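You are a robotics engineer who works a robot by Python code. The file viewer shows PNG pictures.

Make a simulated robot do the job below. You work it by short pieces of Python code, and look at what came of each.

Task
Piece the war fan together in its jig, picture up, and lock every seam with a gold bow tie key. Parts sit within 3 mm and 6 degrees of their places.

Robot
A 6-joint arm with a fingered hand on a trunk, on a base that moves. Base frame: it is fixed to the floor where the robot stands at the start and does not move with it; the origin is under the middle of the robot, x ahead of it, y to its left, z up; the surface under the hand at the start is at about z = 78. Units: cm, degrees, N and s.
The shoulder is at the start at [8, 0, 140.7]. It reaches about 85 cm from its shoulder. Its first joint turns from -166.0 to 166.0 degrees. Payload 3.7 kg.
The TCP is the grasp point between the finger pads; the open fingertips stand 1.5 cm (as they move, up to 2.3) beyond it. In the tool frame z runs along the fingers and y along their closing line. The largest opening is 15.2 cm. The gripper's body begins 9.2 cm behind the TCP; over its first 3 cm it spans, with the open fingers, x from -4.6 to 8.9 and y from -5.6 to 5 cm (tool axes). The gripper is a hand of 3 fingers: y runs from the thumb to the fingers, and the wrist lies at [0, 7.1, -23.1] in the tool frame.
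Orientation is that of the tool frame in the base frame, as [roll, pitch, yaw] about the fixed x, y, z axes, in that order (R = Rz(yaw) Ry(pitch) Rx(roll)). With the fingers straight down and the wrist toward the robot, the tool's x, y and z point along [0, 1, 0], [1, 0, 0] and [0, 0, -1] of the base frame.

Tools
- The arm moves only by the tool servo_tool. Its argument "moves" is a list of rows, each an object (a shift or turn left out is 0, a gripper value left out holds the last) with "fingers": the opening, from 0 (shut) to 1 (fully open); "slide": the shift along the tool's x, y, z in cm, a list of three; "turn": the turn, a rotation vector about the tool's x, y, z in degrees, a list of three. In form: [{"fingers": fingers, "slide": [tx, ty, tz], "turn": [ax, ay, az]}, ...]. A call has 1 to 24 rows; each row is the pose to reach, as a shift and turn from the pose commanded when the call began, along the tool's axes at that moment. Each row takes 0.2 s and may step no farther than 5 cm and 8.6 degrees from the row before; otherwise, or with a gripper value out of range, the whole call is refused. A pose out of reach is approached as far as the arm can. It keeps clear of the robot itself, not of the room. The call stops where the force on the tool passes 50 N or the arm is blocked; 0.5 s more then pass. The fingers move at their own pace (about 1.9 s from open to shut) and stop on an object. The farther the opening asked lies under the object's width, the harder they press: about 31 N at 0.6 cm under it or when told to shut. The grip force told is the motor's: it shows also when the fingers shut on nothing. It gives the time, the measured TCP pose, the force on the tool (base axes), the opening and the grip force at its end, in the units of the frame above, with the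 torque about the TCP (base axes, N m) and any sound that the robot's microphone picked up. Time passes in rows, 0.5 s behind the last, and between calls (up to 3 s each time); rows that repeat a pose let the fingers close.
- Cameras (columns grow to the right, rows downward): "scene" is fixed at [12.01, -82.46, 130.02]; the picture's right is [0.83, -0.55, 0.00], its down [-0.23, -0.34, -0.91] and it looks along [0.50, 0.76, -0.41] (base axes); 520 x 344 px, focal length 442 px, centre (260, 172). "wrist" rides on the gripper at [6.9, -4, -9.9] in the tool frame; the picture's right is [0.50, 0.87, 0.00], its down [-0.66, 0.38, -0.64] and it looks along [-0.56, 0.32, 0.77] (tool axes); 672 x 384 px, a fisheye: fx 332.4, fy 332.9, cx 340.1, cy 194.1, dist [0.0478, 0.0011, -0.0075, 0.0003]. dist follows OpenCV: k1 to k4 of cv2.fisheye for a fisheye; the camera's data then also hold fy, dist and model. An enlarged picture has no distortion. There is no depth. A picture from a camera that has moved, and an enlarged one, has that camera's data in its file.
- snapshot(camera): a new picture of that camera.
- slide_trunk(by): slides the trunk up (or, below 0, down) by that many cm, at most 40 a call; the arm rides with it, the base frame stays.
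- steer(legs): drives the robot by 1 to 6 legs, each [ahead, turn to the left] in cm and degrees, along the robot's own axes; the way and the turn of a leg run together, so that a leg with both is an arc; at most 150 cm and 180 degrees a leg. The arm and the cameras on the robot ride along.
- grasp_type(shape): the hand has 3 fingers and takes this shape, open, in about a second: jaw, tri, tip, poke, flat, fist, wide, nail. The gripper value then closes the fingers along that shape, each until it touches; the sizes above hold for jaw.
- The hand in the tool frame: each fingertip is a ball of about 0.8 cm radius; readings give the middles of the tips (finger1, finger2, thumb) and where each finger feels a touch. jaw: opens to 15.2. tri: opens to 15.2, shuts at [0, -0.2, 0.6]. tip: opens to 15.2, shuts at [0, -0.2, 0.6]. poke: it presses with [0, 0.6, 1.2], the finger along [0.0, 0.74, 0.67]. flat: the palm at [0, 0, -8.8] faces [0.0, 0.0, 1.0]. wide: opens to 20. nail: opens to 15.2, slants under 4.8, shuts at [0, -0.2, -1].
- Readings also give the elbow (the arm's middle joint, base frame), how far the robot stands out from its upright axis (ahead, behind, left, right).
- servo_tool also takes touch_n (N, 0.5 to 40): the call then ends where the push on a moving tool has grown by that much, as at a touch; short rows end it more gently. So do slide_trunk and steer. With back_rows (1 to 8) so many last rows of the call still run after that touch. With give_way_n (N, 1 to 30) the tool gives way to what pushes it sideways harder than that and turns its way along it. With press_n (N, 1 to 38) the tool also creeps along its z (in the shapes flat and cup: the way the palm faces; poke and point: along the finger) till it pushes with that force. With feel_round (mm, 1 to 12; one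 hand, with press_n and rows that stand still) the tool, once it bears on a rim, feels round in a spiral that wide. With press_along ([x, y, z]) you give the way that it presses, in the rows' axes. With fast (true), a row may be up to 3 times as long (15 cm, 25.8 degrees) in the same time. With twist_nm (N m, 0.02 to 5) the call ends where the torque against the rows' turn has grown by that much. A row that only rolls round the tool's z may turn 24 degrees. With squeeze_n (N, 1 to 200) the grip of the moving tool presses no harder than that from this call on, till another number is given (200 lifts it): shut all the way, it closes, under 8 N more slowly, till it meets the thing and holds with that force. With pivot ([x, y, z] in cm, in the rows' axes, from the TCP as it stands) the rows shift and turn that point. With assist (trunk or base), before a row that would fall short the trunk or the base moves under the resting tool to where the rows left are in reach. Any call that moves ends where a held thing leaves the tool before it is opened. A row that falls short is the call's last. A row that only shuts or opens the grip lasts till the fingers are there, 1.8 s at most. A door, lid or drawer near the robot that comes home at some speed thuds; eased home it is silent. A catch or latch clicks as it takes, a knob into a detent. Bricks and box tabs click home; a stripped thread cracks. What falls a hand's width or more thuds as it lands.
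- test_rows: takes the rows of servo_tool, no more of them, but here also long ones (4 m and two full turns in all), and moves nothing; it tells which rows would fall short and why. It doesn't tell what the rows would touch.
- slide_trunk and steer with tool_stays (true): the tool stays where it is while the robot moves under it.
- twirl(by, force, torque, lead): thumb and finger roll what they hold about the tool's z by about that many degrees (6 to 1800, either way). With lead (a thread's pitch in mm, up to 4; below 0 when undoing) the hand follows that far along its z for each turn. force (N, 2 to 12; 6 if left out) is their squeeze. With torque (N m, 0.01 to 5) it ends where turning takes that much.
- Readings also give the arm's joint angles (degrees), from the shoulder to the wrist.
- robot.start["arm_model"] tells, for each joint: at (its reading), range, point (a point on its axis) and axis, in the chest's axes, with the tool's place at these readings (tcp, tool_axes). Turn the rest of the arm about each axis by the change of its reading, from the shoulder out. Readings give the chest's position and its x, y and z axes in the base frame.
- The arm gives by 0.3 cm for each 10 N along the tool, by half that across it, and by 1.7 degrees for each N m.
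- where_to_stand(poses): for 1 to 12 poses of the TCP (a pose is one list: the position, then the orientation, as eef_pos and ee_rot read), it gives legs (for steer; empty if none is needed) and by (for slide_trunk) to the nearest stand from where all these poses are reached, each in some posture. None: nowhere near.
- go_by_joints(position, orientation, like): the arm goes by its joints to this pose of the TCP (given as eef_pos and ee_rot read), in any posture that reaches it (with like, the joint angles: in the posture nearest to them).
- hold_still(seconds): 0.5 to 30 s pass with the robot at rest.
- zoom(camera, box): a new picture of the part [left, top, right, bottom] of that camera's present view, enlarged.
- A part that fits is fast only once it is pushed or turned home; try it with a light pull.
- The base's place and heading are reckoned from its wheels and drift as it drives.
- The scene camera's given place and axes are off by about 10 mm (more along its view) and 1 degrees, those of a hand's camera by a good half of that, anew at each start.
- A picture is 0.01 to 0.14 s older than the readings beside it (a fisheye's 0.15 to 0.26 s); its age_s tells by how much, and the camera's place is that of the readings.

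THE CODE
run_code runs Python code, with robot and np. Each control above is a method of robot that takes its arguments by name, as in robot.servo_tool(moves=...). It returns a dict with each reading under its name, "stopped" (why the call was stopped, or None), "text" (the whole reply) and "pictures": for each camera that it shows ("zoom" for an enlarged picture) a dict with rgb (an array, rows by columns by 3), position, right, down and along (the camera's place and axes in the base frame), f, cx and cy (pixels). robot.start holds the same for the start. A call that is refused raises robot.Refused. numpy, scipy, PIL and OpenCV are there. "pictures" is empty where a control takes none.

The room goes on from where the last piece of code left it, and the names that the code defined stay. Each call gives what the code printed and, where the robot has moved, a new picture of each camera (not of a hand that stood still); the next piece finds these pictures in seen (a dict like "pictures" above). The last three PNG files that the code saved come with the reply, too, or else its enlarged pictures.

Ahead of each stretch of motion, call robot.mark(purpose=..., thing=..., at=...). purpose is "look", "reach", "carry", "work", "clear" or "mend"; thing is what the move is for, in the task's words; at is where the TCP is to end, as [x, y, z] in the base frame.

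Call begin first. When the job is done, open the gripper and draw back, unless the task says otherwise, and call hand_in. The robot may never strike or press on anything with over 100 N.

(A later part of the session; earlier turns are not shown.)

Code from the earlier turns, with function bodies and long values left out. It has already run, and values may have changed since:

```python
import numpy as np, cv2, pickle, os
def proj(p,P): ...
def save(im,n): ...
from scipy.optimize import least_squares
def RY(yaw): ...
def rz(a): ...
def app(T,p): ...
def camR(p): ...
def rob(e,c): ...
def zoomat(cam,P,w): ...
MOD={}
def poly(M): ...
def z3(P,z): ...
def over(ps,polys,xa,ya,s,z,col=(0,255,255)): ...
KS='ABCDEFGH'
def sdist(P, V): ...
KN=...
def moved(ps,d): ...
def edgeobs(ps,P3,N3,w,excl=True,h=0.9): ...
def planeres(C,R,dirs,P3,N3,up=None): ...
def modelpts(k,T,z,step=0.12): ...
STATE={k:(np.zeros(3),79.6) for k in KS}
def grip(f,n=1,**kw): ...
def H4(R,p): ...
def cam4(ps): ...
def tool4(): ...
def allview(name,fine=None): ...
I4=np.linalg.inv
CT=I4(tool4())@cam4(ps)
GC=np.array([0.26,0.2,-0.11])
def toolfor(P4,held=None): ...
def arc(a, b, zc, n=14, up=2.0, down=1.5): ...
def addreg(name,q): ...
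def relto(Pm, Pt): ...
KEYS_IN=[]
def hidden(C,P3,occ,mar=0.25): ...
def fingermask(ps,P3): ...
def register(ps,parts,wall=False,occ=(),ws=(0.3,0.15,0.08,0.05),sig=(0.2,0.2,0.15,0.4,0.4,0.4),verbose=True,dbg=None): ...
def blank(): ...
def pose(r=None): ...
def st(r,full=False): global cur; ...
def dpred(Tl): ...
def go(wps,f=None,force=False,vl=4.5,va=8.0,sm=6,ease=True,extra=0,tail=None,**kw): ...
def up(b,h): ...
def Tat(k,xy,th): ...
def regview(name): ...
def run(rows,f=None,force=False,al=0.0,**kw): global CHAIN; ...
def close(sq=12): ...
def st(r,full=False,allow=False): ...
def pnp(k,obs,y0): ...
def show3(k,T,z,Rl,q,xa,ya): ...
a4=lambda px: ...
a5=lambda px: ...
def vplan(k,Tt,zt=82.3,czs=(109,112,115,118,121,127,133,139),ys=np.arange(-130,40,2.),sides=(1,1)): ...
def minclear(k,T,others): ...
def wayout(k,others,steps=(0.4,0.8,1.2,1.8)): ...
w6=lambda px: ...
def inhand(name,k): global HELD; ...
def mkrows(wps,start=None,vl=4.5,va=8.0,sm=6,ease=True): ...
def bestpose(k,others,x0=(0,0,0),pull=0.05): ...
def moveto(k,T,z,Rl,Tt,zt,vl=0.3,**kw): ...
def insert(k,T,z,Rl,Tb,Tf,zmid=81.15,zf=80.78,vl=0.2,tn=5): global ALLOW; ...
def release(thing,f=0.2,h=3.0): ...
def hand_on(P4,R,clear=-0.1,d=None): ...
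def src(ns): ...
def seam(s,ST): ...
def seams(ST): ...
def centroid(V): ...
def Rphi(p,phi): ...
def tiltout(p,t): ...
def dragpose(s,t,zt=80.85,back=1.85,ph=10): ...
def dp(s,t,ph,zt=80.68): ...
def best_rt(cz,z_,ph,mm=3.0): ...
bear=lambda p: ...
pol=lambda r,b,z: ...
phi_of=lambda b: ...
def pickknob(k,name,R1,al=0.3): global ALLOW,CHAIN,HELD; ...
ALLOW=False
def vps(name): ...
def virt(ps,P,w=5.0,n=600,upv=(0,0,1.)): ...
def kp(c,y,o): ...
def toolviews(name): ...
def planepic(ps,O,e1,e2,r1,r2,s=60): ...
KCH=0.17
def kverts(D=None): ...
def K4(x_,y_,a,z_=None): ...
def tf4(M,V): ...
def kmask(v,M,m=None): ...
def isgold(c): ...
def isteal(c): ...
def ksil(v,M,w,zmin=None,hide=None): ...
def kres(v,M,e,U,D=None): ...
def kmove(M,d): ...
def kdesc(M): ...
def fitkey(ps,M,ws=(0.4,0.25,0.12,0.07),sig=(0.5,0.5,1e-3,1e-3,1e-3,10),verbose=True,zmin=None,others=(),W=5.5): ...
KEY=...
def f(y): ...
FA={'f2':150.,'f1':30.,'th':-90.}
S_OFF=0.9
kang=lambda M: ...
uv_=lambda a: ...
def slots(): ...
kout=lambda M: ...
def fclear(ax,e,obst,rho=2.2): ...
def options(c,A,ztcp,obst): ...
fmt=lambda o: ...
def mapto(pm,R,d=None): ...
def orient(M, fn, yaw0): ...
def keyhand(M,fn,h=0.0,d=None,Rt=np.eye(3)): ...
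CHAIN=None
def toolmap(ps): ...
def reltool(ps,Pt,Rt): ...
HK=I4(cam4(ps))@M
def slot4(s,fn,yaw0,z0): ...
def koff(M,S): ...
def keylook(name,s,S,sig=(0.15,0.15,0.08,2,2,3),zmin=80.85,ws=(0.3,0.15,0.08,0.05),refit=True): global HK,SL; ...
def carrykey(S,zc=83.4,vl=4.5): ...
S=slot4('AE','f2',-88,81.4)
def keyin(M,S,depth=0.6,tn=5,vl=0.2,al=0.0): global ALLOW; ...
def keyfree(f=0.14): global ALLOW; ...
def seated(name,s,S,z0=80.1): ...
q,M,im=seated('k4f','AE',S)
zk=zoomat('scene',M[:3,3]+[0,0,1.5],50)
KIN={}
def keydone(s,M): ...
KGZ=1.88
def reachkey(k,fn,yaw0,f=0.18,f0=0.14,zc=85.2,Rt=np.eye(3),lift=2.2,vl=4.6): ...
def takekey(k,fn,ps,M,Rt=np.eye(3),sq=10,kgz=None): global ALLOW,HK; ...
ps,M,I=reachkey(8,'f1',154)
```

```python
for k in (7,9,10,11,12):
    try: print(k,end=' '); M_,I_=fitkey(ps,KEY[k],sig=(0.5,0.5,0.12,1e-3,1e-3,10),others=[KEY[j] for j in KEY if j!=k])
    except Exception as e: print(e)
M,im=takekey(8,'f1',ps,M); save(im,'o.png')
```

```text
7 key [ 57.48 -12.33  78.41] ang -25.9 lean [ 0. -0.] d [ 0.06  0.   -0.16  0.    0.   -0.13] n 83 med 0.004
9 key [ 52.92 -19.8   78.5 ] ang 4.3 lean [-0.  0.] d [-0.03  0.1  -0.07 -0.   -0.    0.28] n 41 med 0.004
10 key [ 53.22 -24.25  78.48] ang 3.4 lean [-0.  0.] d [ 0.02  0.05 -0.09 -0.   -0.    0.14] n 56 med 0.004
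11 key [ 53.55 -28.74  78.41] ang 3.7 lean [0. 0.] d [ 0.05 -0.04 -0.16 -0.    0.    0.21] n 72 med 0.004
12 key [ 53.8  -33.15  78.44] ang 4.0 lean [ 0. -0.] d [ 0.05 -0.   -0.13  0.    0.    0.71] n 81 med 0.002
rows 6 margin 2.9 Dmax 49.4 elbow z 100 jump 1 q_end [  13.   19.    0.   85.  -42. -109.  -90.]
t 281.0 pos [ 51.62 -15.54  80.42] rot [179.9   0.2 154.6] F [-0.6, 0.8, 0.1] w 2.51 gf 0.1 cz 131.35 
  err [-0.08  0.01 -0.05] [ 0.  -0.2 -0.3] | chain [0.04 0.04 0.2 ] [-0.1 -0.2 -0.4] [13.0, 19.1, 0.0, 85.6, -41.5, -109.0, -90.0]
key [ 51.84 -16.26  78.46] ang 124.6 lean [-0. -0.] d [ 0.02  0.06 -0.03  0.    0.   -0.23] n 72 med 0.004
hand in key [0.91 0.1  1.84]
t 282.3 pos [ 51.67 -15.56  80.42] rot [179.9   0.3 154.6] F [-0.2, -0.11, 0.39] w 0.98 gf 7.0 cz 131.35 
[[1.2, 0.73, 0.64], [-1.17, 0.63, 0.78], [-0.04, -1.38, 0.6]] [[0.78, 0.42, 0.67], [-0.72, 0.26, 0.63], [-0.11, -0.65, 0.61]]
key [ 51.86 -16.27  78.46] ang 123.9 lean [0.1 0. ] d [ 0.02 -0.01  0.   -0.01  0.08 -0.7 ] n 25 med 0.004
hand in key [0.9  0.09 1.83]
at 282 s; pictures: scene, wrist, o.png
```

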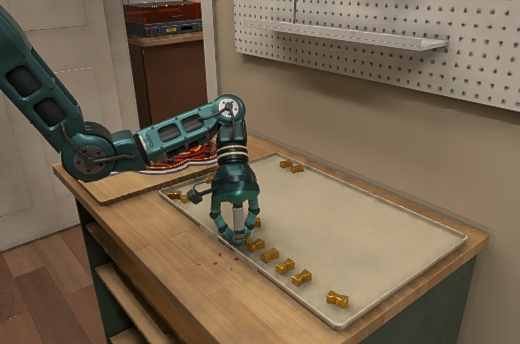

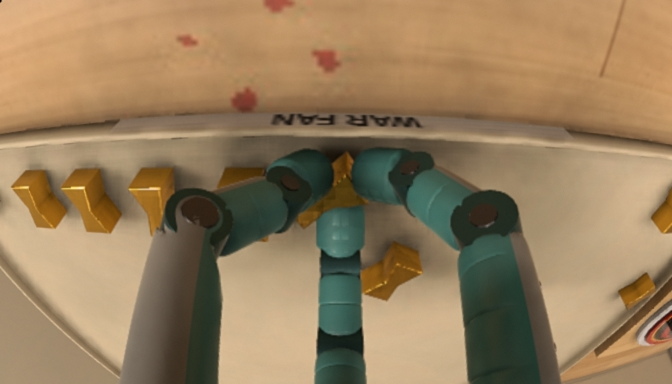

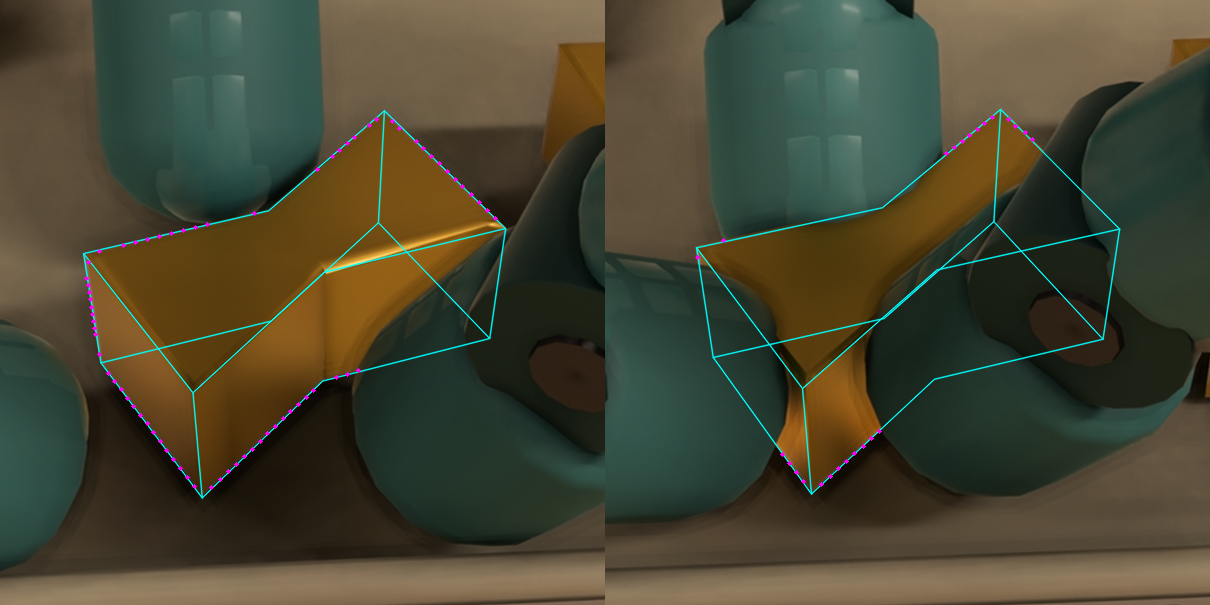

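```python
def bring(s,fn,yaw0,name,z0=81.4,**kw):
    S=slot4(s,fn,yaw0,z0); robot.mark(purpose='carry',thing='gold bow tie key',at=(toolfor(S,HK)[0]-[0,0,1.0]).round(1).tolist())
    carrykey(S,**kw); q,M,im=keylook(name,s,S); return S,M,im
S,M,im=bring('EF','f1',-94,'k8d'); save(im,'o.png')
```

```text
rows 21 margin 1.0 Dmax 55.0 elbow z 100 jump 5 q_end [ -53.   35.    0.   64.  -33.  -77. -123.]
t 287.0 pos [51.26 38.82 83.17] rot [179.6   0.2 -93.3] F [1.2, 0.2, -0.6] w 0.9 gf 10.0 cz 131.35 
  err [-0.3   0.2  -0.09] [-0.1  0.2  0. ] | chain [0.1  0.23 0.02] [-0.2 -0.1 -0.3] [-53.0, 35.4, 0.0, 63.8, -32.9, -76.9, -122.4]
[[1.06, 0.54, 0.64], [-1.08, 0.57, 0.65], [-0.04, -1.38, 0.6]] [[0.53, 0.28, 0.64], [-0.75, 0.34, 0.56], [-0.14, -0.74, 0.52]]
key [51.7  39.8  81.21] ang -124.7 lean [0.5 0.9] d [ 0.11  0.07 -0.03 -0.69  0.21 -0.69] n 24 med 0.003
reg [-0.11  0.02 -0.05 -0.14  0.03 -0.01] along -0.02 across -0.40 bottom over top 0.24 turn -0.7 lean [-1.  -0.1] | hand in key [1.02 0.05 1.85]
at 287 s; pictures: scene, wrist, o.png
```

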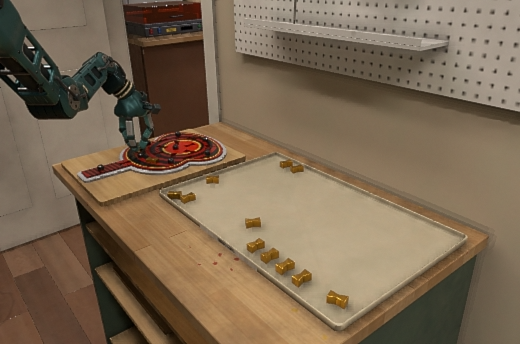

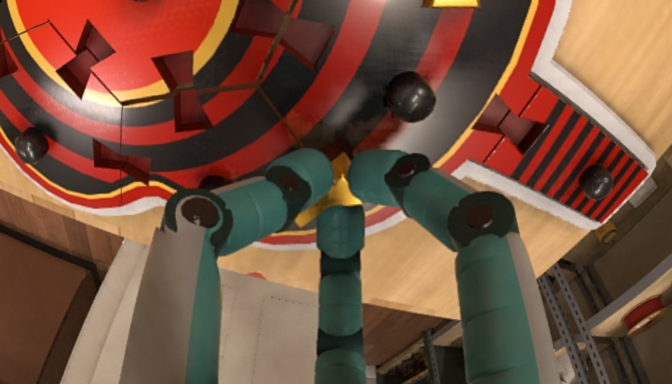

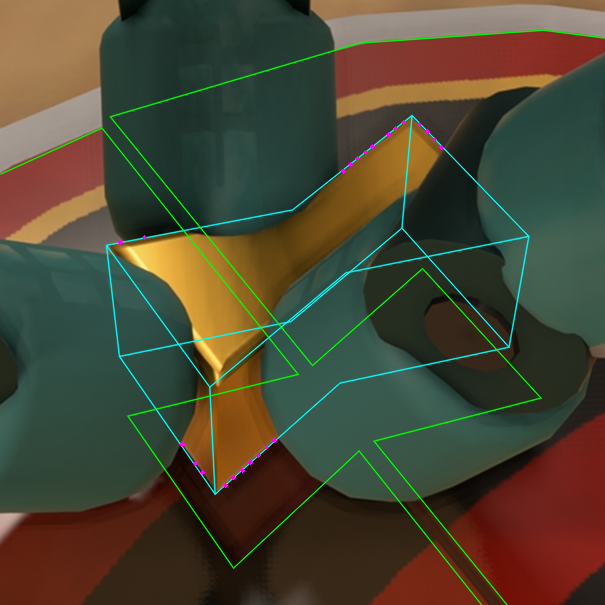

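```python
def putkey(s,S,M,name,depth=None,free=True):
    hz=tf4(I4(HK),(I4(CT)@np.r_[GC,1])[:3])[2]; depth=depth or min(0.62,hz-1.33)
    robot.mark(purpose='work',thing='gold bow tie key',at=(pose()[0]-[0,0,M[2,3]-80.97+depth]).round(1).tolist())
    r=keyin(M,S,depth); q,M,im=keylook(name+'e',s,S)
    D=I4(S)@M; ok=(M[2,3]-KCH-80.8<-0.33) and abs(D[0,3])<0.17 and abs(D[1,3])<0.17 and np.linalg.norm(D[:2,2])<0.08
    if not (ok and free): print('NOT RELEASED'); return M,im
    keyfree(); q,M,im2=seated(name+'f',s,S)
    if M[2,3]<80.2: keydone(s,M); print('SEATED')
    return M,np.hstack([im,im2])
M,im=putkey('EF',S,M,'k8'); save(im,'o.png')
```

```text
rows 7 margin 27.1 Dmax 55.0 elbow z 105 jump 1 q_end [ -52.   34.    0.   64.  -33.  -75. -122.]
t 288.9 pos [51.72 38.25 82.25] rot [-179.9    0.8  -92.3] F [-0.5, 0.3, 2.9] w 0.98 gf 9.5 cz 131.32 
  err [ 0.15 -0.3  -0.14] [-0.2 -0.   0.3] | chain [ 0.25 -0.07 -0.12] [-0.4 -0.1  0. ] [-52.2, 34.2, 0.0, 63.9, -32.5, -74.3, -122.9]
[[1.13, 0.64, 0.52], [-1.08, 0.57, 0.65], [-0.04, -1.38, 0.6]] [[0.55, 0.23, 0.62], [-0.67, 0.35, 0.67], [-0.05, -0.89, 0.7]] None
key [52.16 39.39 80.42] ang -123.7 lean [-0.1  0.1] d [-0.02 -0.02 -0.   -0.09  0.05  0.04] n 14 med 0.003
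reg [-0.08  0.12  0.07  0.18 -0.09 -0.03] along 0.06 across 0.21 bottom over top -0.55 turn 0.3 lean [ 0.  -0.1] | hand in key [1.   0.06 1.85]
NOT RELEASED
at 289 s; pictures: scene, wrist, o.png
```

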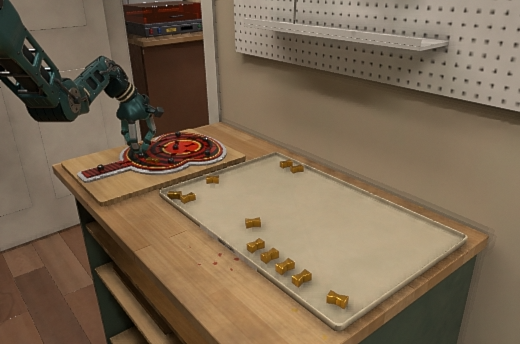

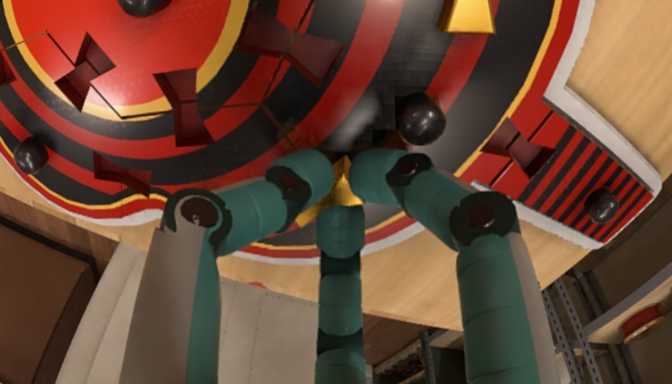

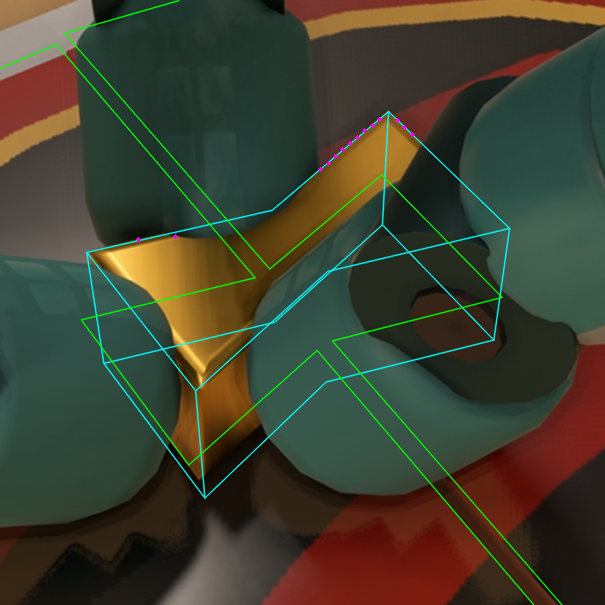

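```python
q=regview('k8e')
def refit(q,ks=KS,upd=False,nmin=60):
    for k in ks:
        T0=STATE[k][0]; P3,N3=modelpts(k,T0,80.8,0.1); keep=~hidden(q[0]['position'],P3-[0,0,0.1],KEYS_IN+OCC)&~fingermask(q,P3); P3,N3=P3[keep],N3[keep]
        if len(P3)<nmin: continue
        c=np.r_[app(T0,KN[k]),80.8]; d=np.zeros(3); C=q[0]['position'];Rc=camR(q[0]); sg=np.array([0.15,0.15,1.0])
        tf=lambda d:((P3-c)@rz(d[2]).T+c+np.r_[d[:2],0],N3@rz(d[2]).T)
        for w in (0.2,0.1,0.05):
            P,N=tf(d); di,wt_,ok=edgeobs(q,P,N,w)
            for k2 in KS:
                if k2!=k: ok&=sdist(P[:,:2],app(STATE[k2][0],poly(MOD[k2])))>w+0.08
            if ok.sum()<15: break
            f=lambda d:planeres(C,Rc,di[ok],tf(d)[0][ok],tf(d)[1][ok])
            d=least_squares(lambda u:np.r_[0.5*wt_[ok]*rob(f(u*sg),w/3),u],d/sg).x*sg
        print(k,d.round(2),ok.sum(),end=' | ')
        if upd and ok.sum()>=nmin: STATE[k]=(Tat(k,c[:2]+d[:2],T0[2]+d[2]),80.8)
    print()
OCC=[(kout(M),82.0)]; refit(q)
save(over(q,[app(STATE[k][0],poly(MOD[k])) for k in KS],(43,66),(26,48),48,80.8),'o.png')
```

```text
A [-0.    0.01 -0.02] 82 | B [-0.    0.   -0.02] 271 | C [-0.01 -0.01 -0.26] 61 | D [0. 0. 0.] 5 | E [ 0.12 -0.07 -0.39] 166 | F [ 0.06 -0.11  0.67] 127 | G [ 0.01 -0.    0.21] 167 | H [-0.04 -0.03  0.17] 97 |
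at 289 s; pictures: o.png
```

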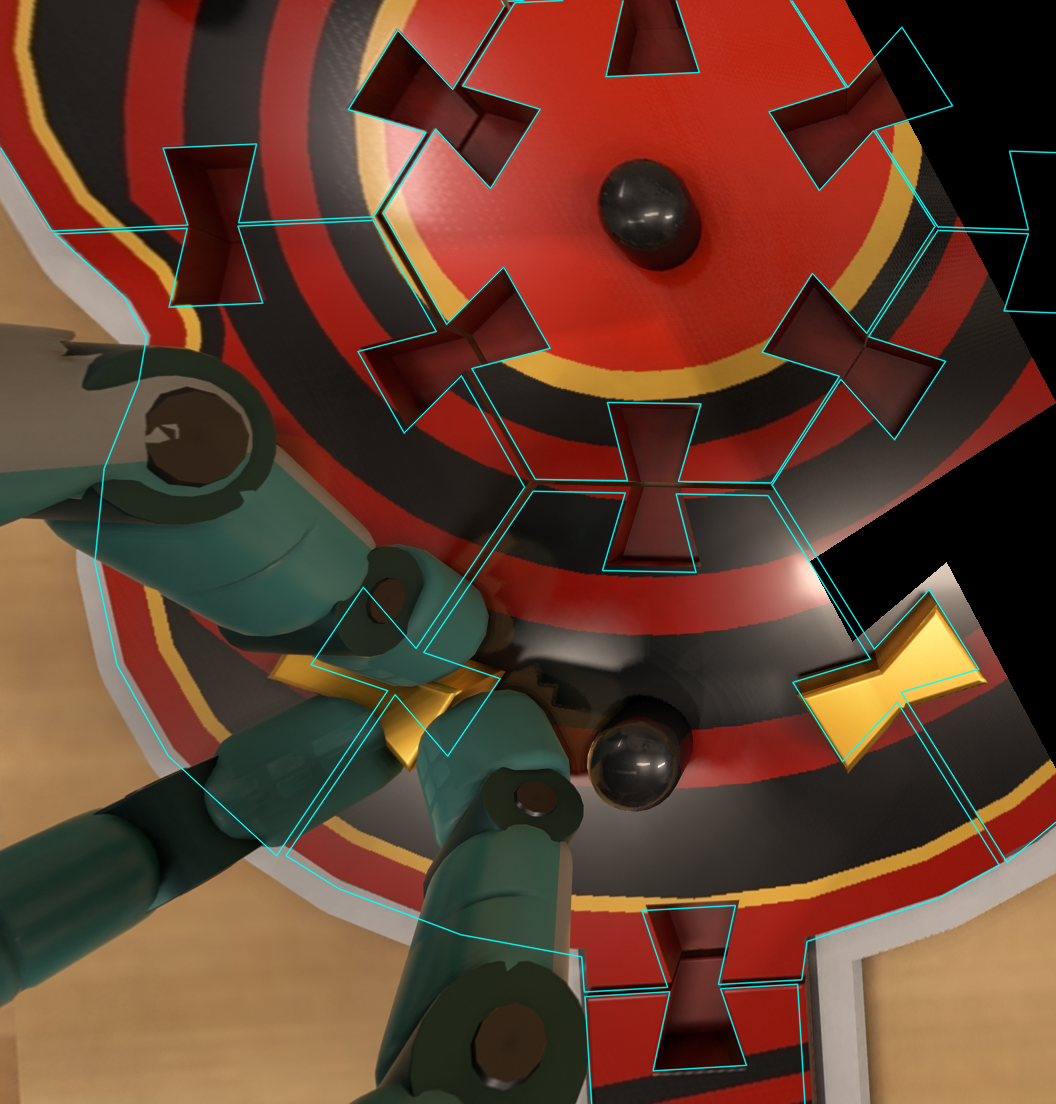

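```python
refit(q,'EF',upd=True); SL=slots(); S=slot4('EF','f1',-94,81.4); print(koff(M,S))
keyfree(); q,M,im=seated('k8f','EF',S); OCC=[(kout(M),81.7)]; refit(q,'EFH',upd=True); SL=slots(); seams({k:STATE[k][0] for k in KS})
save(im,'o.png')
```

```text
E [ 0.12 -0.07 -0.39] 166 | F [ 0.06 -0.11  0.67] 127 | 
along 0.03 across 0.04 bottom over top -0.55 turn 0.2 lean [ 0.  -0.1]
t 290.4 pos [51.75 38.29 82.26] rot [-179.9    1.   -92.3] F [-0.29, -0.03, 2.82] w 2.28 gf 10.3 cz 131.32 
[[1.4, 0.81, 0.5], [-1.58, 0.89, 0.51], [-0.04, -1.79, 0.5]] [None, None, [0.29, -1.95, 1.52]] []
t 291.0 pos [51.73 38.26 82.31] rot [-179.9    0.9  -92.3] F [-0.34, -0.13, 2.35] w 2.19 gf 0.1 cz 131.32 
[[1.72, 0.99, 0.54], [-1.67, 1.05, 0.63], [0.0, -1.87, 0.62]] [[1.69, 0.71, 1.56], [-1.31, 1.28, 1.59], [0.41, -2.01, 1.61]]
key [52.16 39.44 80.1 ] ang -123.5 lean [-0.5  0.1] d [ 0.    0.   -0.   -0.09 -0.51  0.43] n 38 med 0.004
along -0.01 across 0.01 bottom over top -0.87 turn 0.4 lean [ 0.2 -0.5]
E [ 0.   -0.01  0.1 ] 179 | F [ 0.01  0.   -0.04] 128 | H [-0.   -0.02  0.19] 87 | 
BC [66.09 34.55] ang 2.5 gap 0.03 lat -0.13 da -0.02
BD [63.74 30.08] ang -57.3 gap 0.04 lat 0.01 da 0.14
BA [58.59 30.22] ang -122.8 gap 0.07 lat 0.04 da -0.53
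BE [55.92 34.38] ang 178.9 gap 0.14 lat -0.06 da -0.49
BF [58.77 38.51] ang 120.0 gap 0.14 lat 0.03 da 0.41
BG [63.73 38.76] ang 58.0 gap 0.14 lat -0.17 da 0.24
CG [69.51 39.41] ang 118.6 gap 0.12 lat -0.05 da 0.04
CD [69.8  29.82] ang -118.2 gap 0.18 lat -0.04 da -0.23
DA [61.16 26.06] ang 178.0 gap 0.09 lat -0.00 da -0.36
AE [51.98 29.51] ang 121.8 gap 0.05 lat -0.10 da -0.16
EF [52.14 39.44] ang 56.1 gap 0.11 lat -0.02 da 1.10
FG [61.34 43.55] ang 2.8 gap 0.01 lat -0.03 da -0.53
EH [45.48 33.52] ang -176.8 gap 0.21 lat 0.02 da 0.64
at 291 s; pictures: scene, wrist, o.png
```

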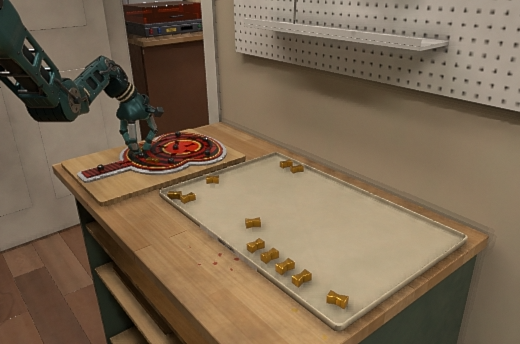

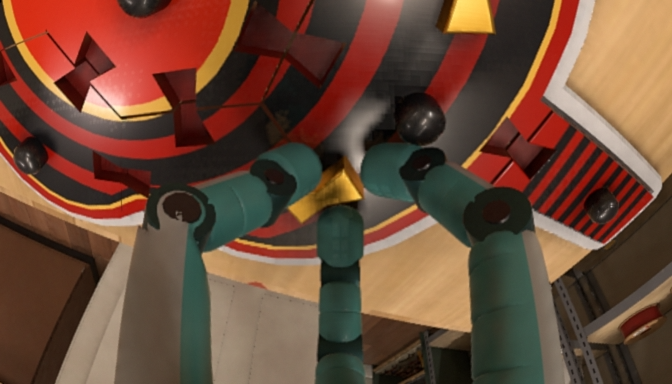

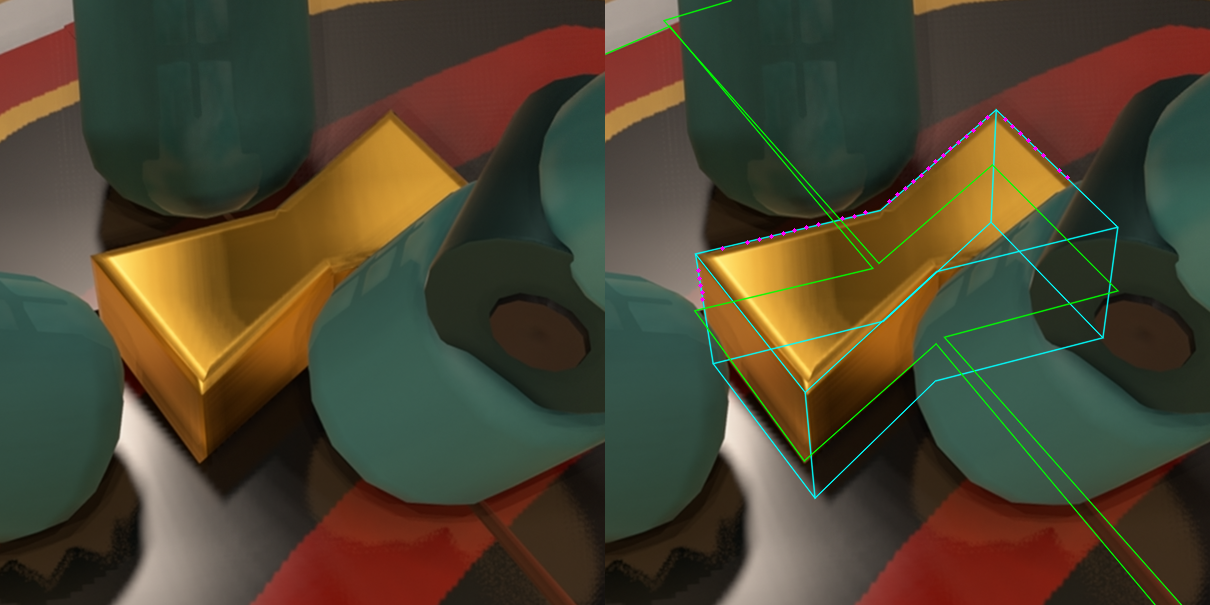

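```python
keydone('EF',M); KGZ=1.95
KEY.update({7:K4(57.48,-12.33,-25.9),9:K4(52.92,-19.8,4.3),10:K4(53.22,-24.25,3.4),11:K4(53.55,-28.74,3.7),12:K4(53.8,-33.15,4.0)})
_run=run
def run(rows,f=None,force=False,al=None,**kw): return _run(rows,f,force,al=(0.5 if len(rows)>9 else 0.0) if al is None else al,**kw)
ps,M,I=reachkey(10,'f2',153)
assert I['n']>35 and I['med']<0.02
M,im=takekey(10,'f2',ps,M); save(np.hstack([I['im'],im]),'o.png')
```

```text
rows 22 margin 10.3 Dmax 54.7 elbow z 103 jump 5 q_end [  22.   30.    0.   73.  -41. -103.  -95.]
t 295.8 pos [ 54.6  -24.1   82.76] rot [-179.9   -0.   153.1] F [-0.1, 0.0, -0.1] w 2.77 gf 0.1 cz 131.32 
  err [ 0.09 -0.   -0.08] [-0.   0.1 -0.3] | chain [ 0.22 -0.03  0.07] [-0.2 -0.  -0.3] [22.4, 29.9, 0.0, 72.8, -41.1, -102.6, -94.9]
[[1.87, 1.07, 0.58], [-1.92, 1.07, 0.64], [-0.08, -2.25, 0.62]] None
key [ 53.24 -24.31  78.45] ang 3.7 lean [ 0. -0.] d [ 0.02 -0.06 -0.12  0.    0.    0.29] n 76 med 0.004
rows 6 margin 13.0 Dmax 53.9 elbow z 103 jump 1 q_end [ 23.  29.   0.  69. -40. -99. -92.]
t 297.0 pos [ 54.55 -24.17  80.6 ] rot [-1.800e+02 -1.000e-01  1.538e+02] F [0.2, 0.1, -0.1] w 2.77 gf 0.1 cz 131.32 
  err [ 0.02 -0.02  0.07] [0.  0.2 0.1] | chain [ 0.17 -0.05  0.12] [-0.1  0.2 -0.1] [22.5, 29.5, 0.0, 68.8, -40.5, -98.8, -92.6]
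key [ 53.28 -24.33  78.28] ang 3.5 lean [ 0. -0.] d [ 0.04 -0.02 -0.17  0.    0.   -0.19] n 79 med 0.003
hand in key [0.89 0.01 2.18]
Traceback (most recent call last):
  File "code178", line 8, in <module>
    M,im=takekey(10,'f2',ps,M); save(np.hstack([I['im'],im]),'o.png')
         ~~~~~~~^^^^^^^^^^^^^^
  File "code172", line 20, in takekey
    h=tf4(I4(M),toolmap(ps)[:3,3]); print('hand in key',h.round(2)); assert 1.6<h[2]<2.12 and abs(h[1])<0.45 and abs(h[0]-S_OFF)<0.45
                                                                            ^^^^^^^^^^^^^^^^^^^^^^^^^^^^^^^^^^^^^^^^^^^^^^^^^^^^^^^^^
AssertionError
at 297 s; pictures: scene, wrist, 2034_zoom.png, 2035_zoom.png, 2036_zoom.png
```

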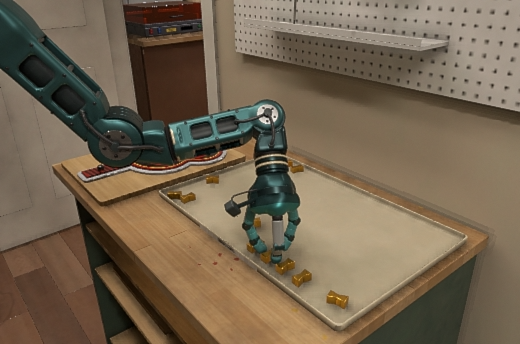

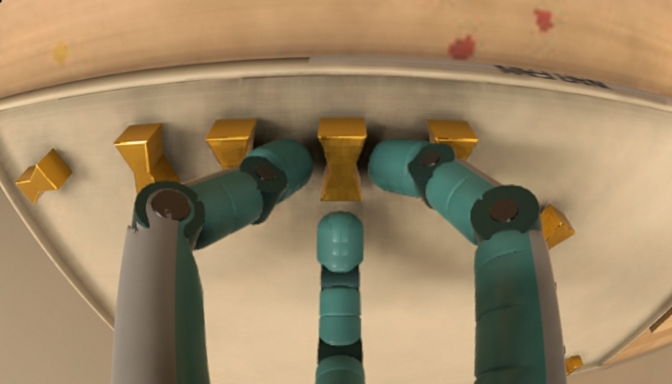

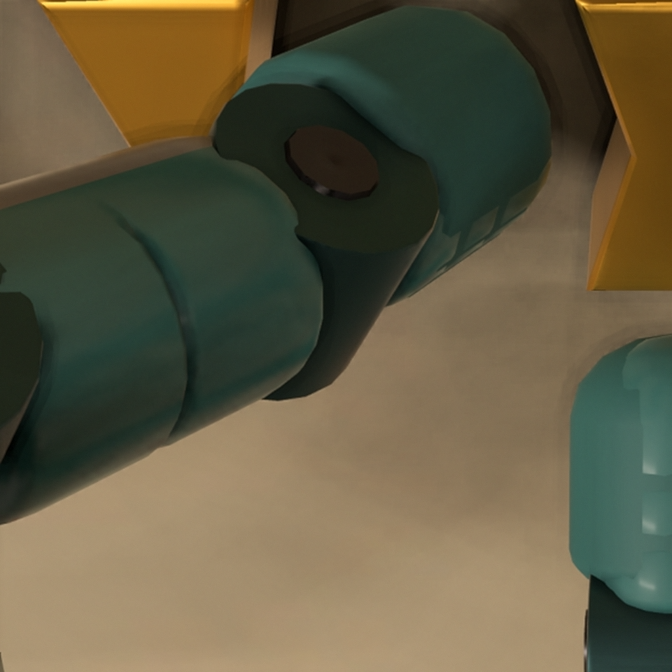

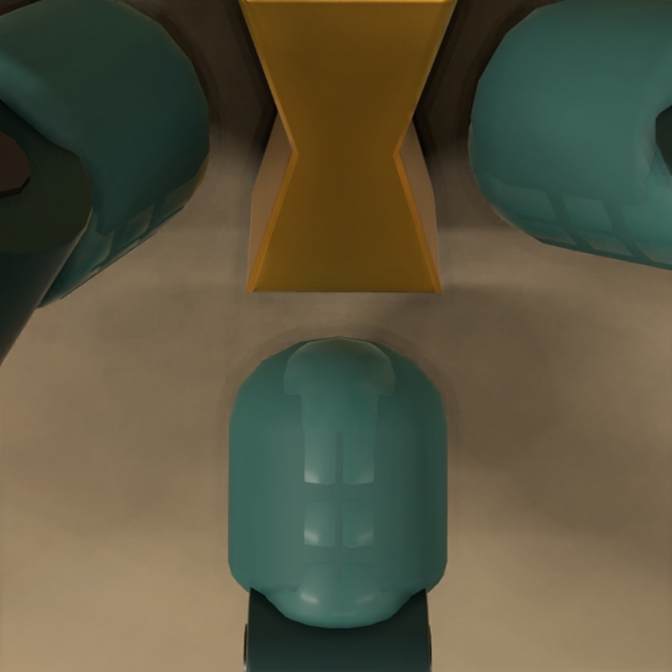

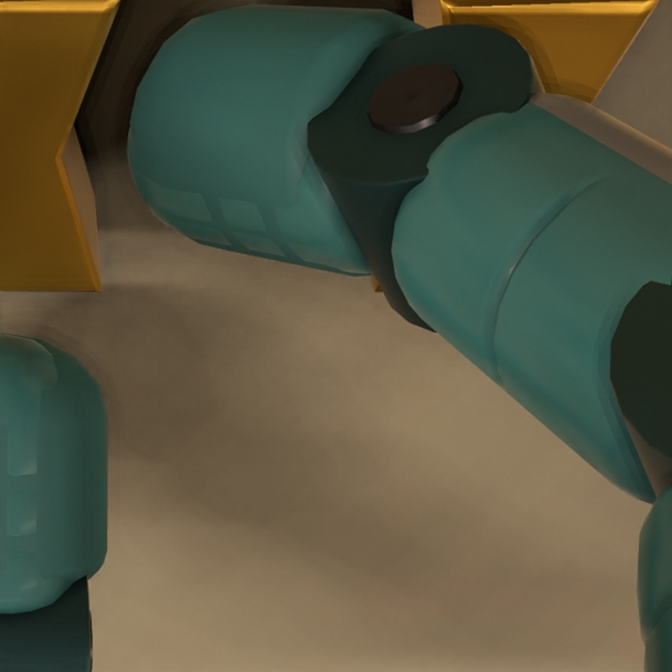

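```python
def finishkey(k,fn,ps,M,I0,sq=10):
    global HK,CHAIN
    oth=[KEY[j] for j in KEY if j!=k]; h=tf4(I4(M),toolmap(ps)[:3,3]); print('hand in key',h.round(2)); assert 1.55<h[2]<2.35 and abs(h[1])<0.45 and abs(h[0]-S_OFF)<0.45
    dz=h[2]-KGZ
    if abs(dz)>0.1:
        mv=[{'slide':[0,0,float(dz)]}]+[{'slide':[0,0,float(dz)],'fingers':0}]*3; r=st(robot.servo_tool(moves=mv,squeeze_n=sq))
        if CHAIN is not None: CHAIN=(CHAIN[0]+CHAIN[1]@[0,0,dz],CHAIN[1])
        print(r['fingertips'],r.get('touch'))
    else: r=close(sq)
    ps=moved(allview('k%dc'%k,[200,0,480,280]),dpred(tool4())); M,I=fitkey(ps,M,ws=(0.3,0.15,0.07),sig=(0.3,0.3,0.06,1,1,5),others=oth)
    HK=I4(cam4(ps))@M; print('hand in key',tf4(I4(M),toolmap(ps)[:3,3]).round(2)); KEY.pop(k)
    assert r['grip_force']>5 and all(t is not None for t in r['touch'])
    return M,np.hstack([I0['im'],I['im']])
def takekey(k,fn,ps,M,Rt=np.eye(3),sq=10):
    b=reltool(ps,tf4(M,np.array([S_OFF,0,KGZ-0.1])),Rt@RY(kang(M)+FA[fn]))
    r=go([up(b,1.0),b],vl=0.7,sm=0,extra=1,al=0.3); assert not r.get('touch') and r['wrist_force'][2]<3,r.get('touch')
    ps=moved(allview('k%db'%k,[200,0,480,280]),dpred(tool4())); M,I0=fitkey(ps,M,sig=(0.3,0.3,0.12,1e-3,1e-3,5),others=[KEY[j] for j in KEY if j!=k])
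    return finishkey(k,fn,ps,M,I0,sq)
ps=vps('k10b'); M,I0=fitkey(ps,M,sig=(0.3,0.3,0.12,1e-3,1e-3,5),others=[KEY[j] for j in KEY if j!=10])
M,im=finishkey(10,'f2',ps,M,I0); save(im,'o.png')
```

```text
key [ 53.28 -24.33  78.28] ang 3.5 lean [ 0. -0.] d [ 0.04 -0.02 -0.17  0.    0.   -0.19] n 79 med 0.003
hand in key [0.89 0.01 2.18]
t 298.9 pos [ 54.55 -24.19  80.42] rot [-1.799e+02 -1.000e-01  1.538e+02] F [0.17, -0.23, 0.32] w 1.1 gf 7.2 cz 131.32 
[[1.06, 0.6, 0.59], [-1.21, 0.74, 0.54], [0.01, -1.26, 0.6]] [[0.66, 0.23, 0.62], [-0.57, 0.37, 0.4], [0.09, -0.82, 0.61]]
key [ 53.38 -24.4   78.32] ang 2.9 lean [0.1 0. ] d [ 0.1  -0.07  0.04 -0.03  0.06 -0.61] n 56 med 0.008
hand in key [0.79 0.07 1.97]
at 299 s; pictures: scene, wrist, o.png
```

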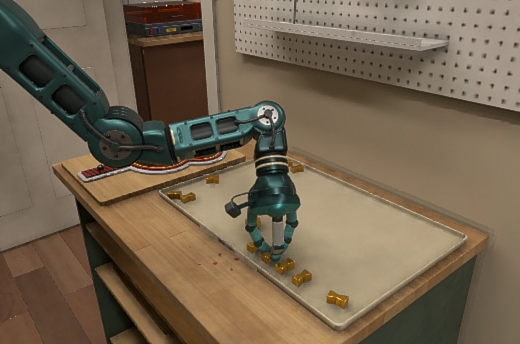

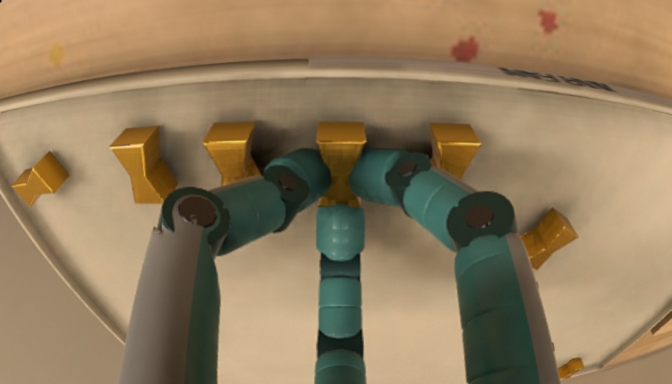

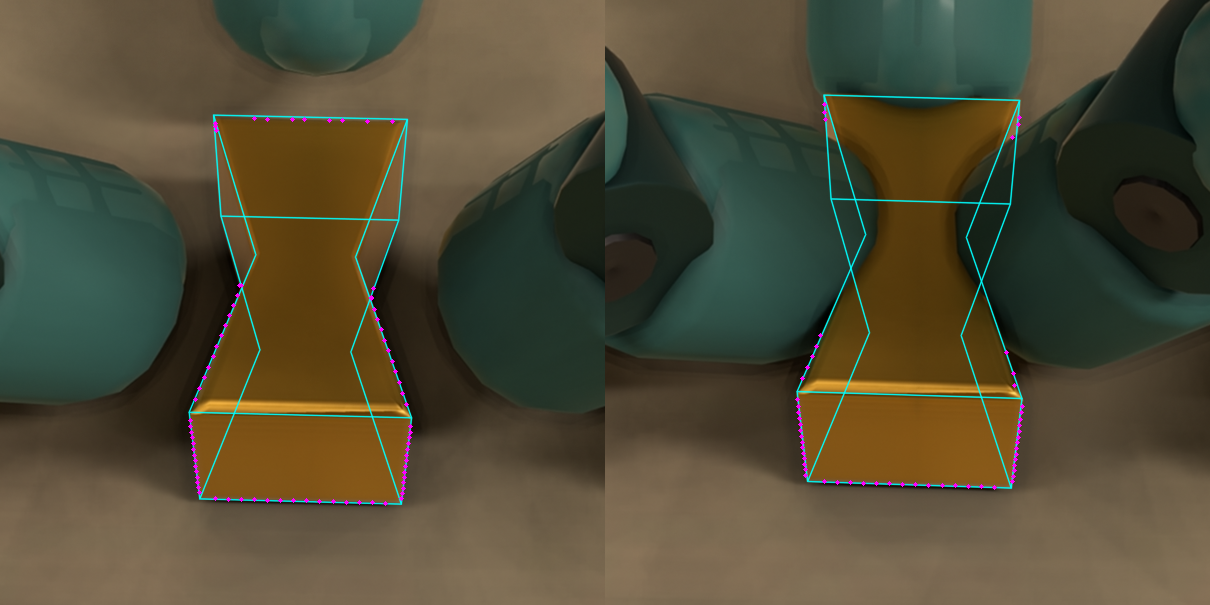

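```python
def putkey(s,S,M,name,depth=None,free=True,f=0.14):
    global SL,OCC
    hz=tf4(I4(HK),(I4(CT)@np.r_[GC,1])[:3])[2]; depth=depth or min(0.6,hz-1.40)
    robot.mark(purpose='work',thing='gold bow tie key',at=(pose()[0]-[0,0,M[2,3]-80.97+depth]).round(1).tolist())
    if np.linalg.norm((M-S)[:2,3])>0.25:
        go([relto(M,H4(S[:3,:3],np.r_[S[:2,3],81.2]))],vl=0.25,extra=1); q,M,im=keylook(name+'d2',s,S)
    r=keyin(M,S,depth); q,M,im=keylook(name+'e',s,S)
    OCC=[(kout(M),82.0)]; refit(q,s,upd=True); SL=slots(); c,A=SL[s][:2]; S=H4(rz(kang(S)+(A-kang(S)+90)%180-90),np.r_[c,81.4]); print(koff(M,S))
    D=I4(S)@M; ok=(M[2,3]-KCH-80.8<-0.33) and abs(D[0,3])<0.17 and abs(D[1,3])<0.17 and np.linalg.norm(D[:2,2])<0.08
    if not (ok and free): print('NOT RELEASED'); return M,im
    keyfree(f); q,M,im2=seated(name+'f',s,S); OCC=[(kout(M),81.7)]; refit(q,upd=True); SL=slots()
    if M[2,3]<80.2: keydone(s,M); print('SEATED',list(KIN))
    return M,np.hstack([im,im2])
S,M,im=bring('BF','f2',-90,'k10d'); save(im,'o.png')
```

```text
rows 22 margin 7.9 Dmax 58.8 elbow z 103 jump 5 q_end [ -47.   47.    0.   42.  -32.  -63. -126.]
t 303.8 pos [58.29 38.93 83.35] rot [-180.    -0.3  -89.2] F [1.2, 0.1, -0.3] w 1.02 gf 8.8 cz 131.32 
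  err [ 0.02 -0.07 -0.05] [-0.1 -0.  -0.1] | chain [ 0.17 -0.1  -0.07] [-0.2  0.1 -0.2] [-47.1, 46.6, 0.0, 42.3, -31.7, -62.9, -125.6]
[[1.06, 0.6, 0.59], [-0.99, 0.66, 0.43], [0.01, -1.26, 0.6]] [[0.69, 0.16, 0.63], [-0.63, 0.44, 0.64], [0.09, -0.82, 0.51]]
key [58.77 38.46 81.34] ang 120.2 lean [ 0.2 -0.3] d [ 0.04 -0.02 -0.02  0.45  0.24  0.34] n 14 med 0.010
reg [-0.06  0.04  0.02 -0.06 -0.06 -0.  ] along -0.05 across 0.03 bottom over top 0.37 turn 0.2 lean [-0.3  0. ] | hand in key [0.84 0.09 1.98]
at 304 s; pictures: scene, wrist, o.png
```

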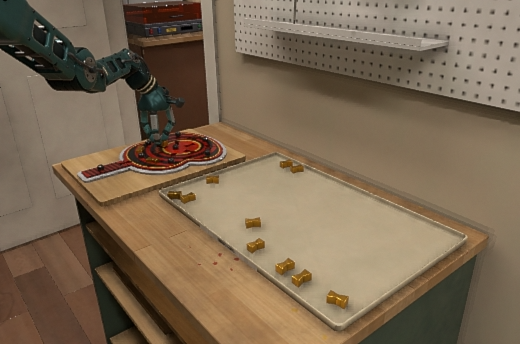

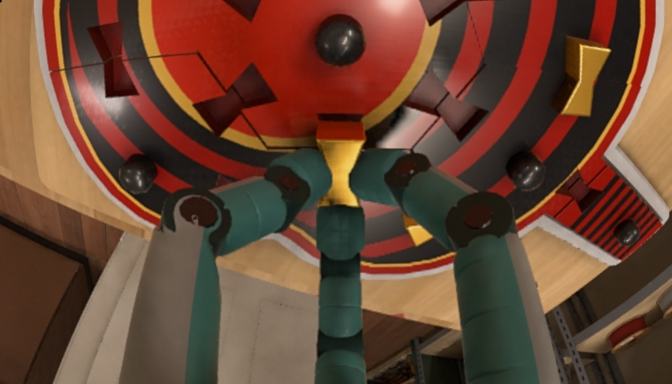

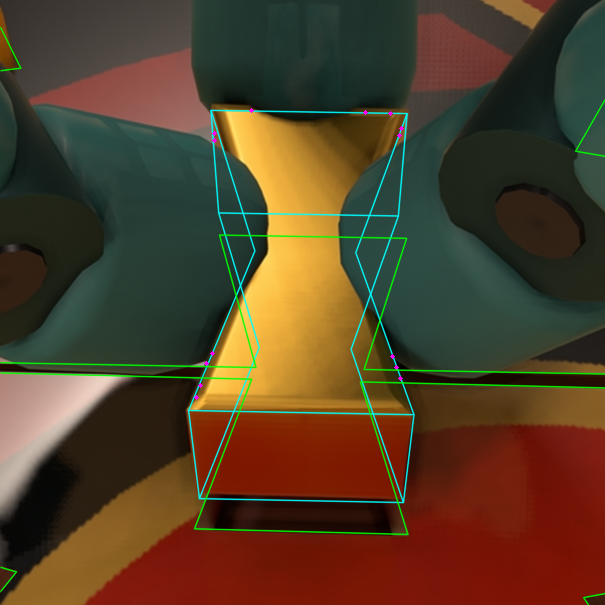

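```python
M,im=putkey('BF',S,M,'k10'); save(im,'o.png')
```

```text
rows 6 margin 5.3 Dmax 59.4 elbow z 111 jump 1 q_end [ -47.   48.    0.   38.  -33.  -60. -123.]
t 305.5 pos [58.38 38.97 82.39] rot [-179.6   -0.6  -89.3] F [0.4, -0.2, -0.1] w 1.1 gf 9.3 cz 131.32 
  err [ 0.09 -0.02 -0.02] [ 0.  -0.3  0.1] | chain [ 0.27 -0.13 -0.08] [-0.2 -0.2 -0.1] [-47.3, 47.5, 0.0, 38.2, -33.3, -60.3, -123.3]
[[1.06, 0.6, 0.59], [-0.99, 0.66, 0.43], [0.01, -1.26, 0.6]] [[0.67, 0.25, 0.61], [-0.63, 0.4, 0.56], [0.12, -0.81, 0.59]] None
key [58.83 38.52 80.37] ang 119.6 lean [-0.4  0.2] d [-0.01  0.02  0.   -0.26 -0.17 -0.51] n 18 med 0.005
reg [-0.08  0.05  0.01 -0.04  0.02  0.05] along -0.02 across -0.05 bottom over top -0.60 turn -0.3 lean [0.4 0.2] | hand in key [0.81 0.1  1.98]
B [ 0.    0.   -0.02] 238 | F [ 0.01 -0.    0.09] 69 | 
along -0.02 across -0.04 bottom over top -0.60 turn -0.4 lean [0.4 0.2]
t 306.6 pos [58.38 38.98 82.39] rot [-179.6   -0.6  -89.3] F [-0.31, -0.16, -0.05] w 2.25 gf 0.1 cz 131.32 
[[1.56, 0.84, 0.62], [-1.57, 0.92, 0.65], [-0.03, -1.82, 0.64]] None []
key [58.81 38.51 80.1 ] ang 119.3 lean [-0.2  0.2] d [ 0.02  0.   -0.   -0.24 -0.2  -0.72] n 44 med 0.003
along -0.01 across -0.02 bottom over top -0.87 turn -0.7 lean [0.3 0.1]
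A [-0.02  0.01 -0.29] 74 | B [ 0.    0.   -0.01] 211 | C [-0.01  0.    0.05] 199 | D [-0.03 -0.01 -0.19] 62 | E [ 0.01 -0.01  0.07] 120 | F [-0.01  0.   -0.08] 86 | G [ 0.04 -0.01 -0.06] 145 | H [ 0.01 -0.   -0.14] 133 | 
SEATED ['AE', 'EF', 'BF']
at 307 s; pictures: scene, wrist, o.png
```

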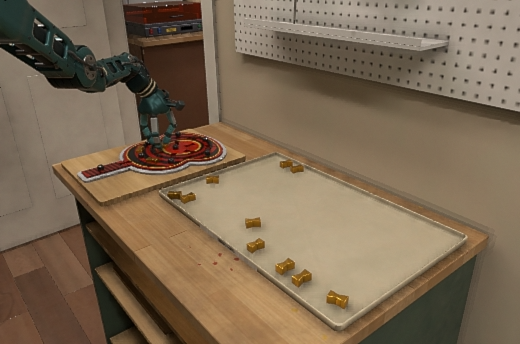

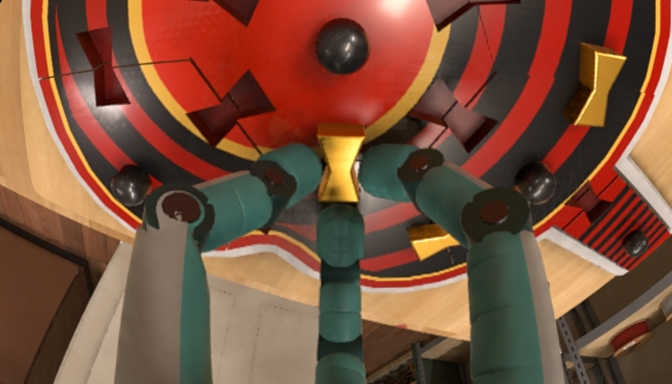

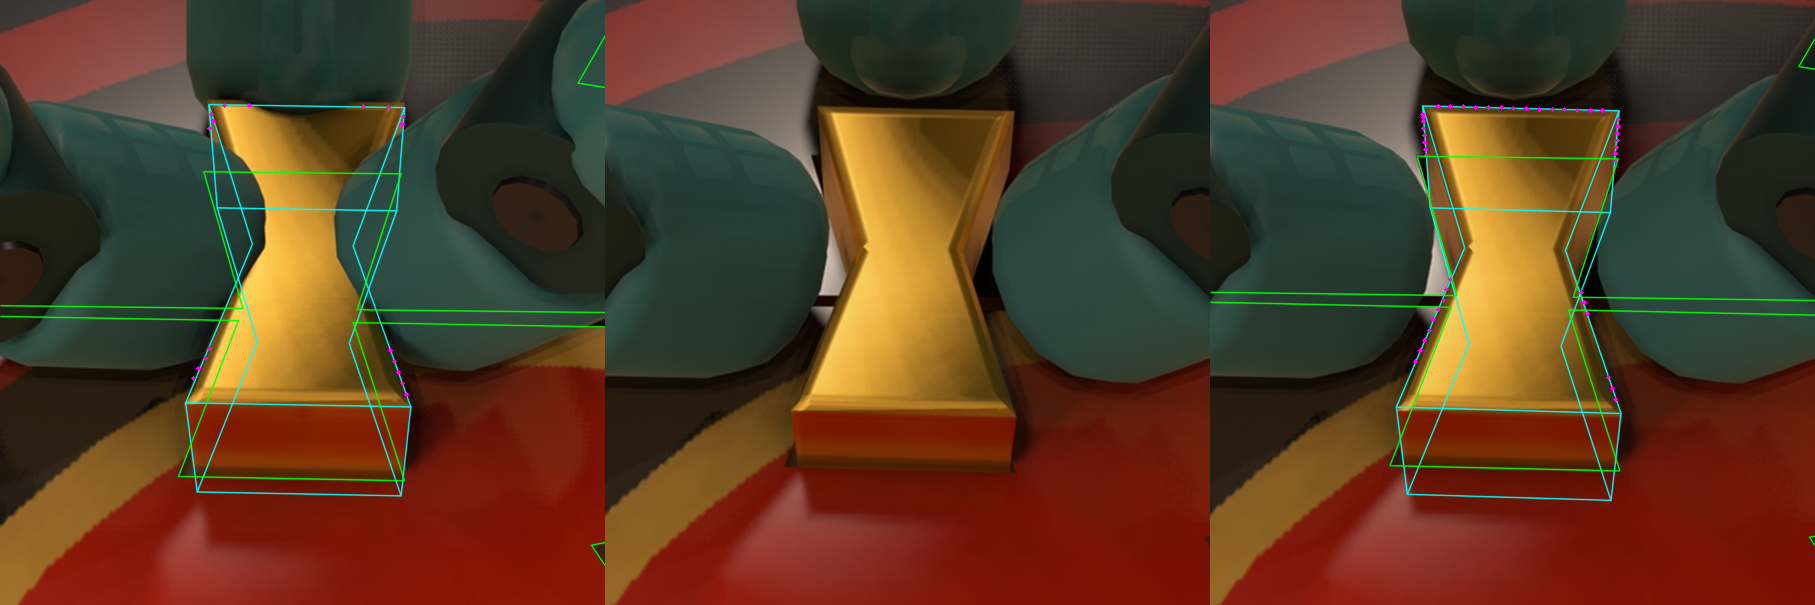

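```python
for nm,s in (('k4f','AE'),('k8f','EF'),('k10f','BF')):
    qq=regview(nm)
    for z0 in (79.9,80.25,80.4):
        M0=KIN[s].copy(); M0[2,3]=z0; M_,I_=fitkey(qq,M0,ws=(0.3,0.15,0.07),sig=(0.05,0.05,0.4,2,2,2),zmin=80.85)
blank()
```

```text
key [51.95 29.54 80.1 ] ang 123.2 lean [-0.2  0.4] d [ 0.   -0.    0.2  -0.11  0.01  0.07] n 48 med 0.003
key [51.95 29.54 80.11] ang 123.2 lean [-0.3  0.4] d [ 0.   -0.01 -0.14 -0.11 -0.09  0.04] n 52 med 0.003
key [51.95 29.53 80.11] ang 123.2 lean [-0.3  0.5] d [ 0.01 -0.01 -0.29 -0.2  -0.01  0.01] n 52 med 0.002
key [52.16 39.45 80.09] ang -123.4 lean [-0.8  0.2] d [ 0.    0.01  0.19 -0.16 -0.29  0.07] n 40 med 0.003
key [52.17 39.44 80.1 ] ang -123.3 lean [-0.8  0.4] d [ 0.    0.   -0.15 -0.28 -0.33  0.15] n 40 med 0.003
key [52.17 39.44 80.1 ] ang -123.3 lean [-0.8  0.4] d [ 0.   -0.   -0.3  -0.29 -0.3   0.18] n 40 med 0.003
key [58.81 38.51 80.1 ] ang 119.3 lean [-0.3  0.2] d [ 0.   -0.    0.2  -0.01 -0.08 -0.  ] n 42 med 0.004
key [58.81 38.51 80.11] ang 119.3 lean [-0.2  0.3] d [ 0.01 -0.01 -0.14 -0.07 -0.05 -0.04] n 44 med 0.003
key [58.81 38.5  80.11] ang 119.3 lean [-0.2  0.4] d [ 0.01 -0.01 -0.29 -0.17 -0.04 -0.04] n 42 med 0.003
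at 307 s; pictures: o.png
```

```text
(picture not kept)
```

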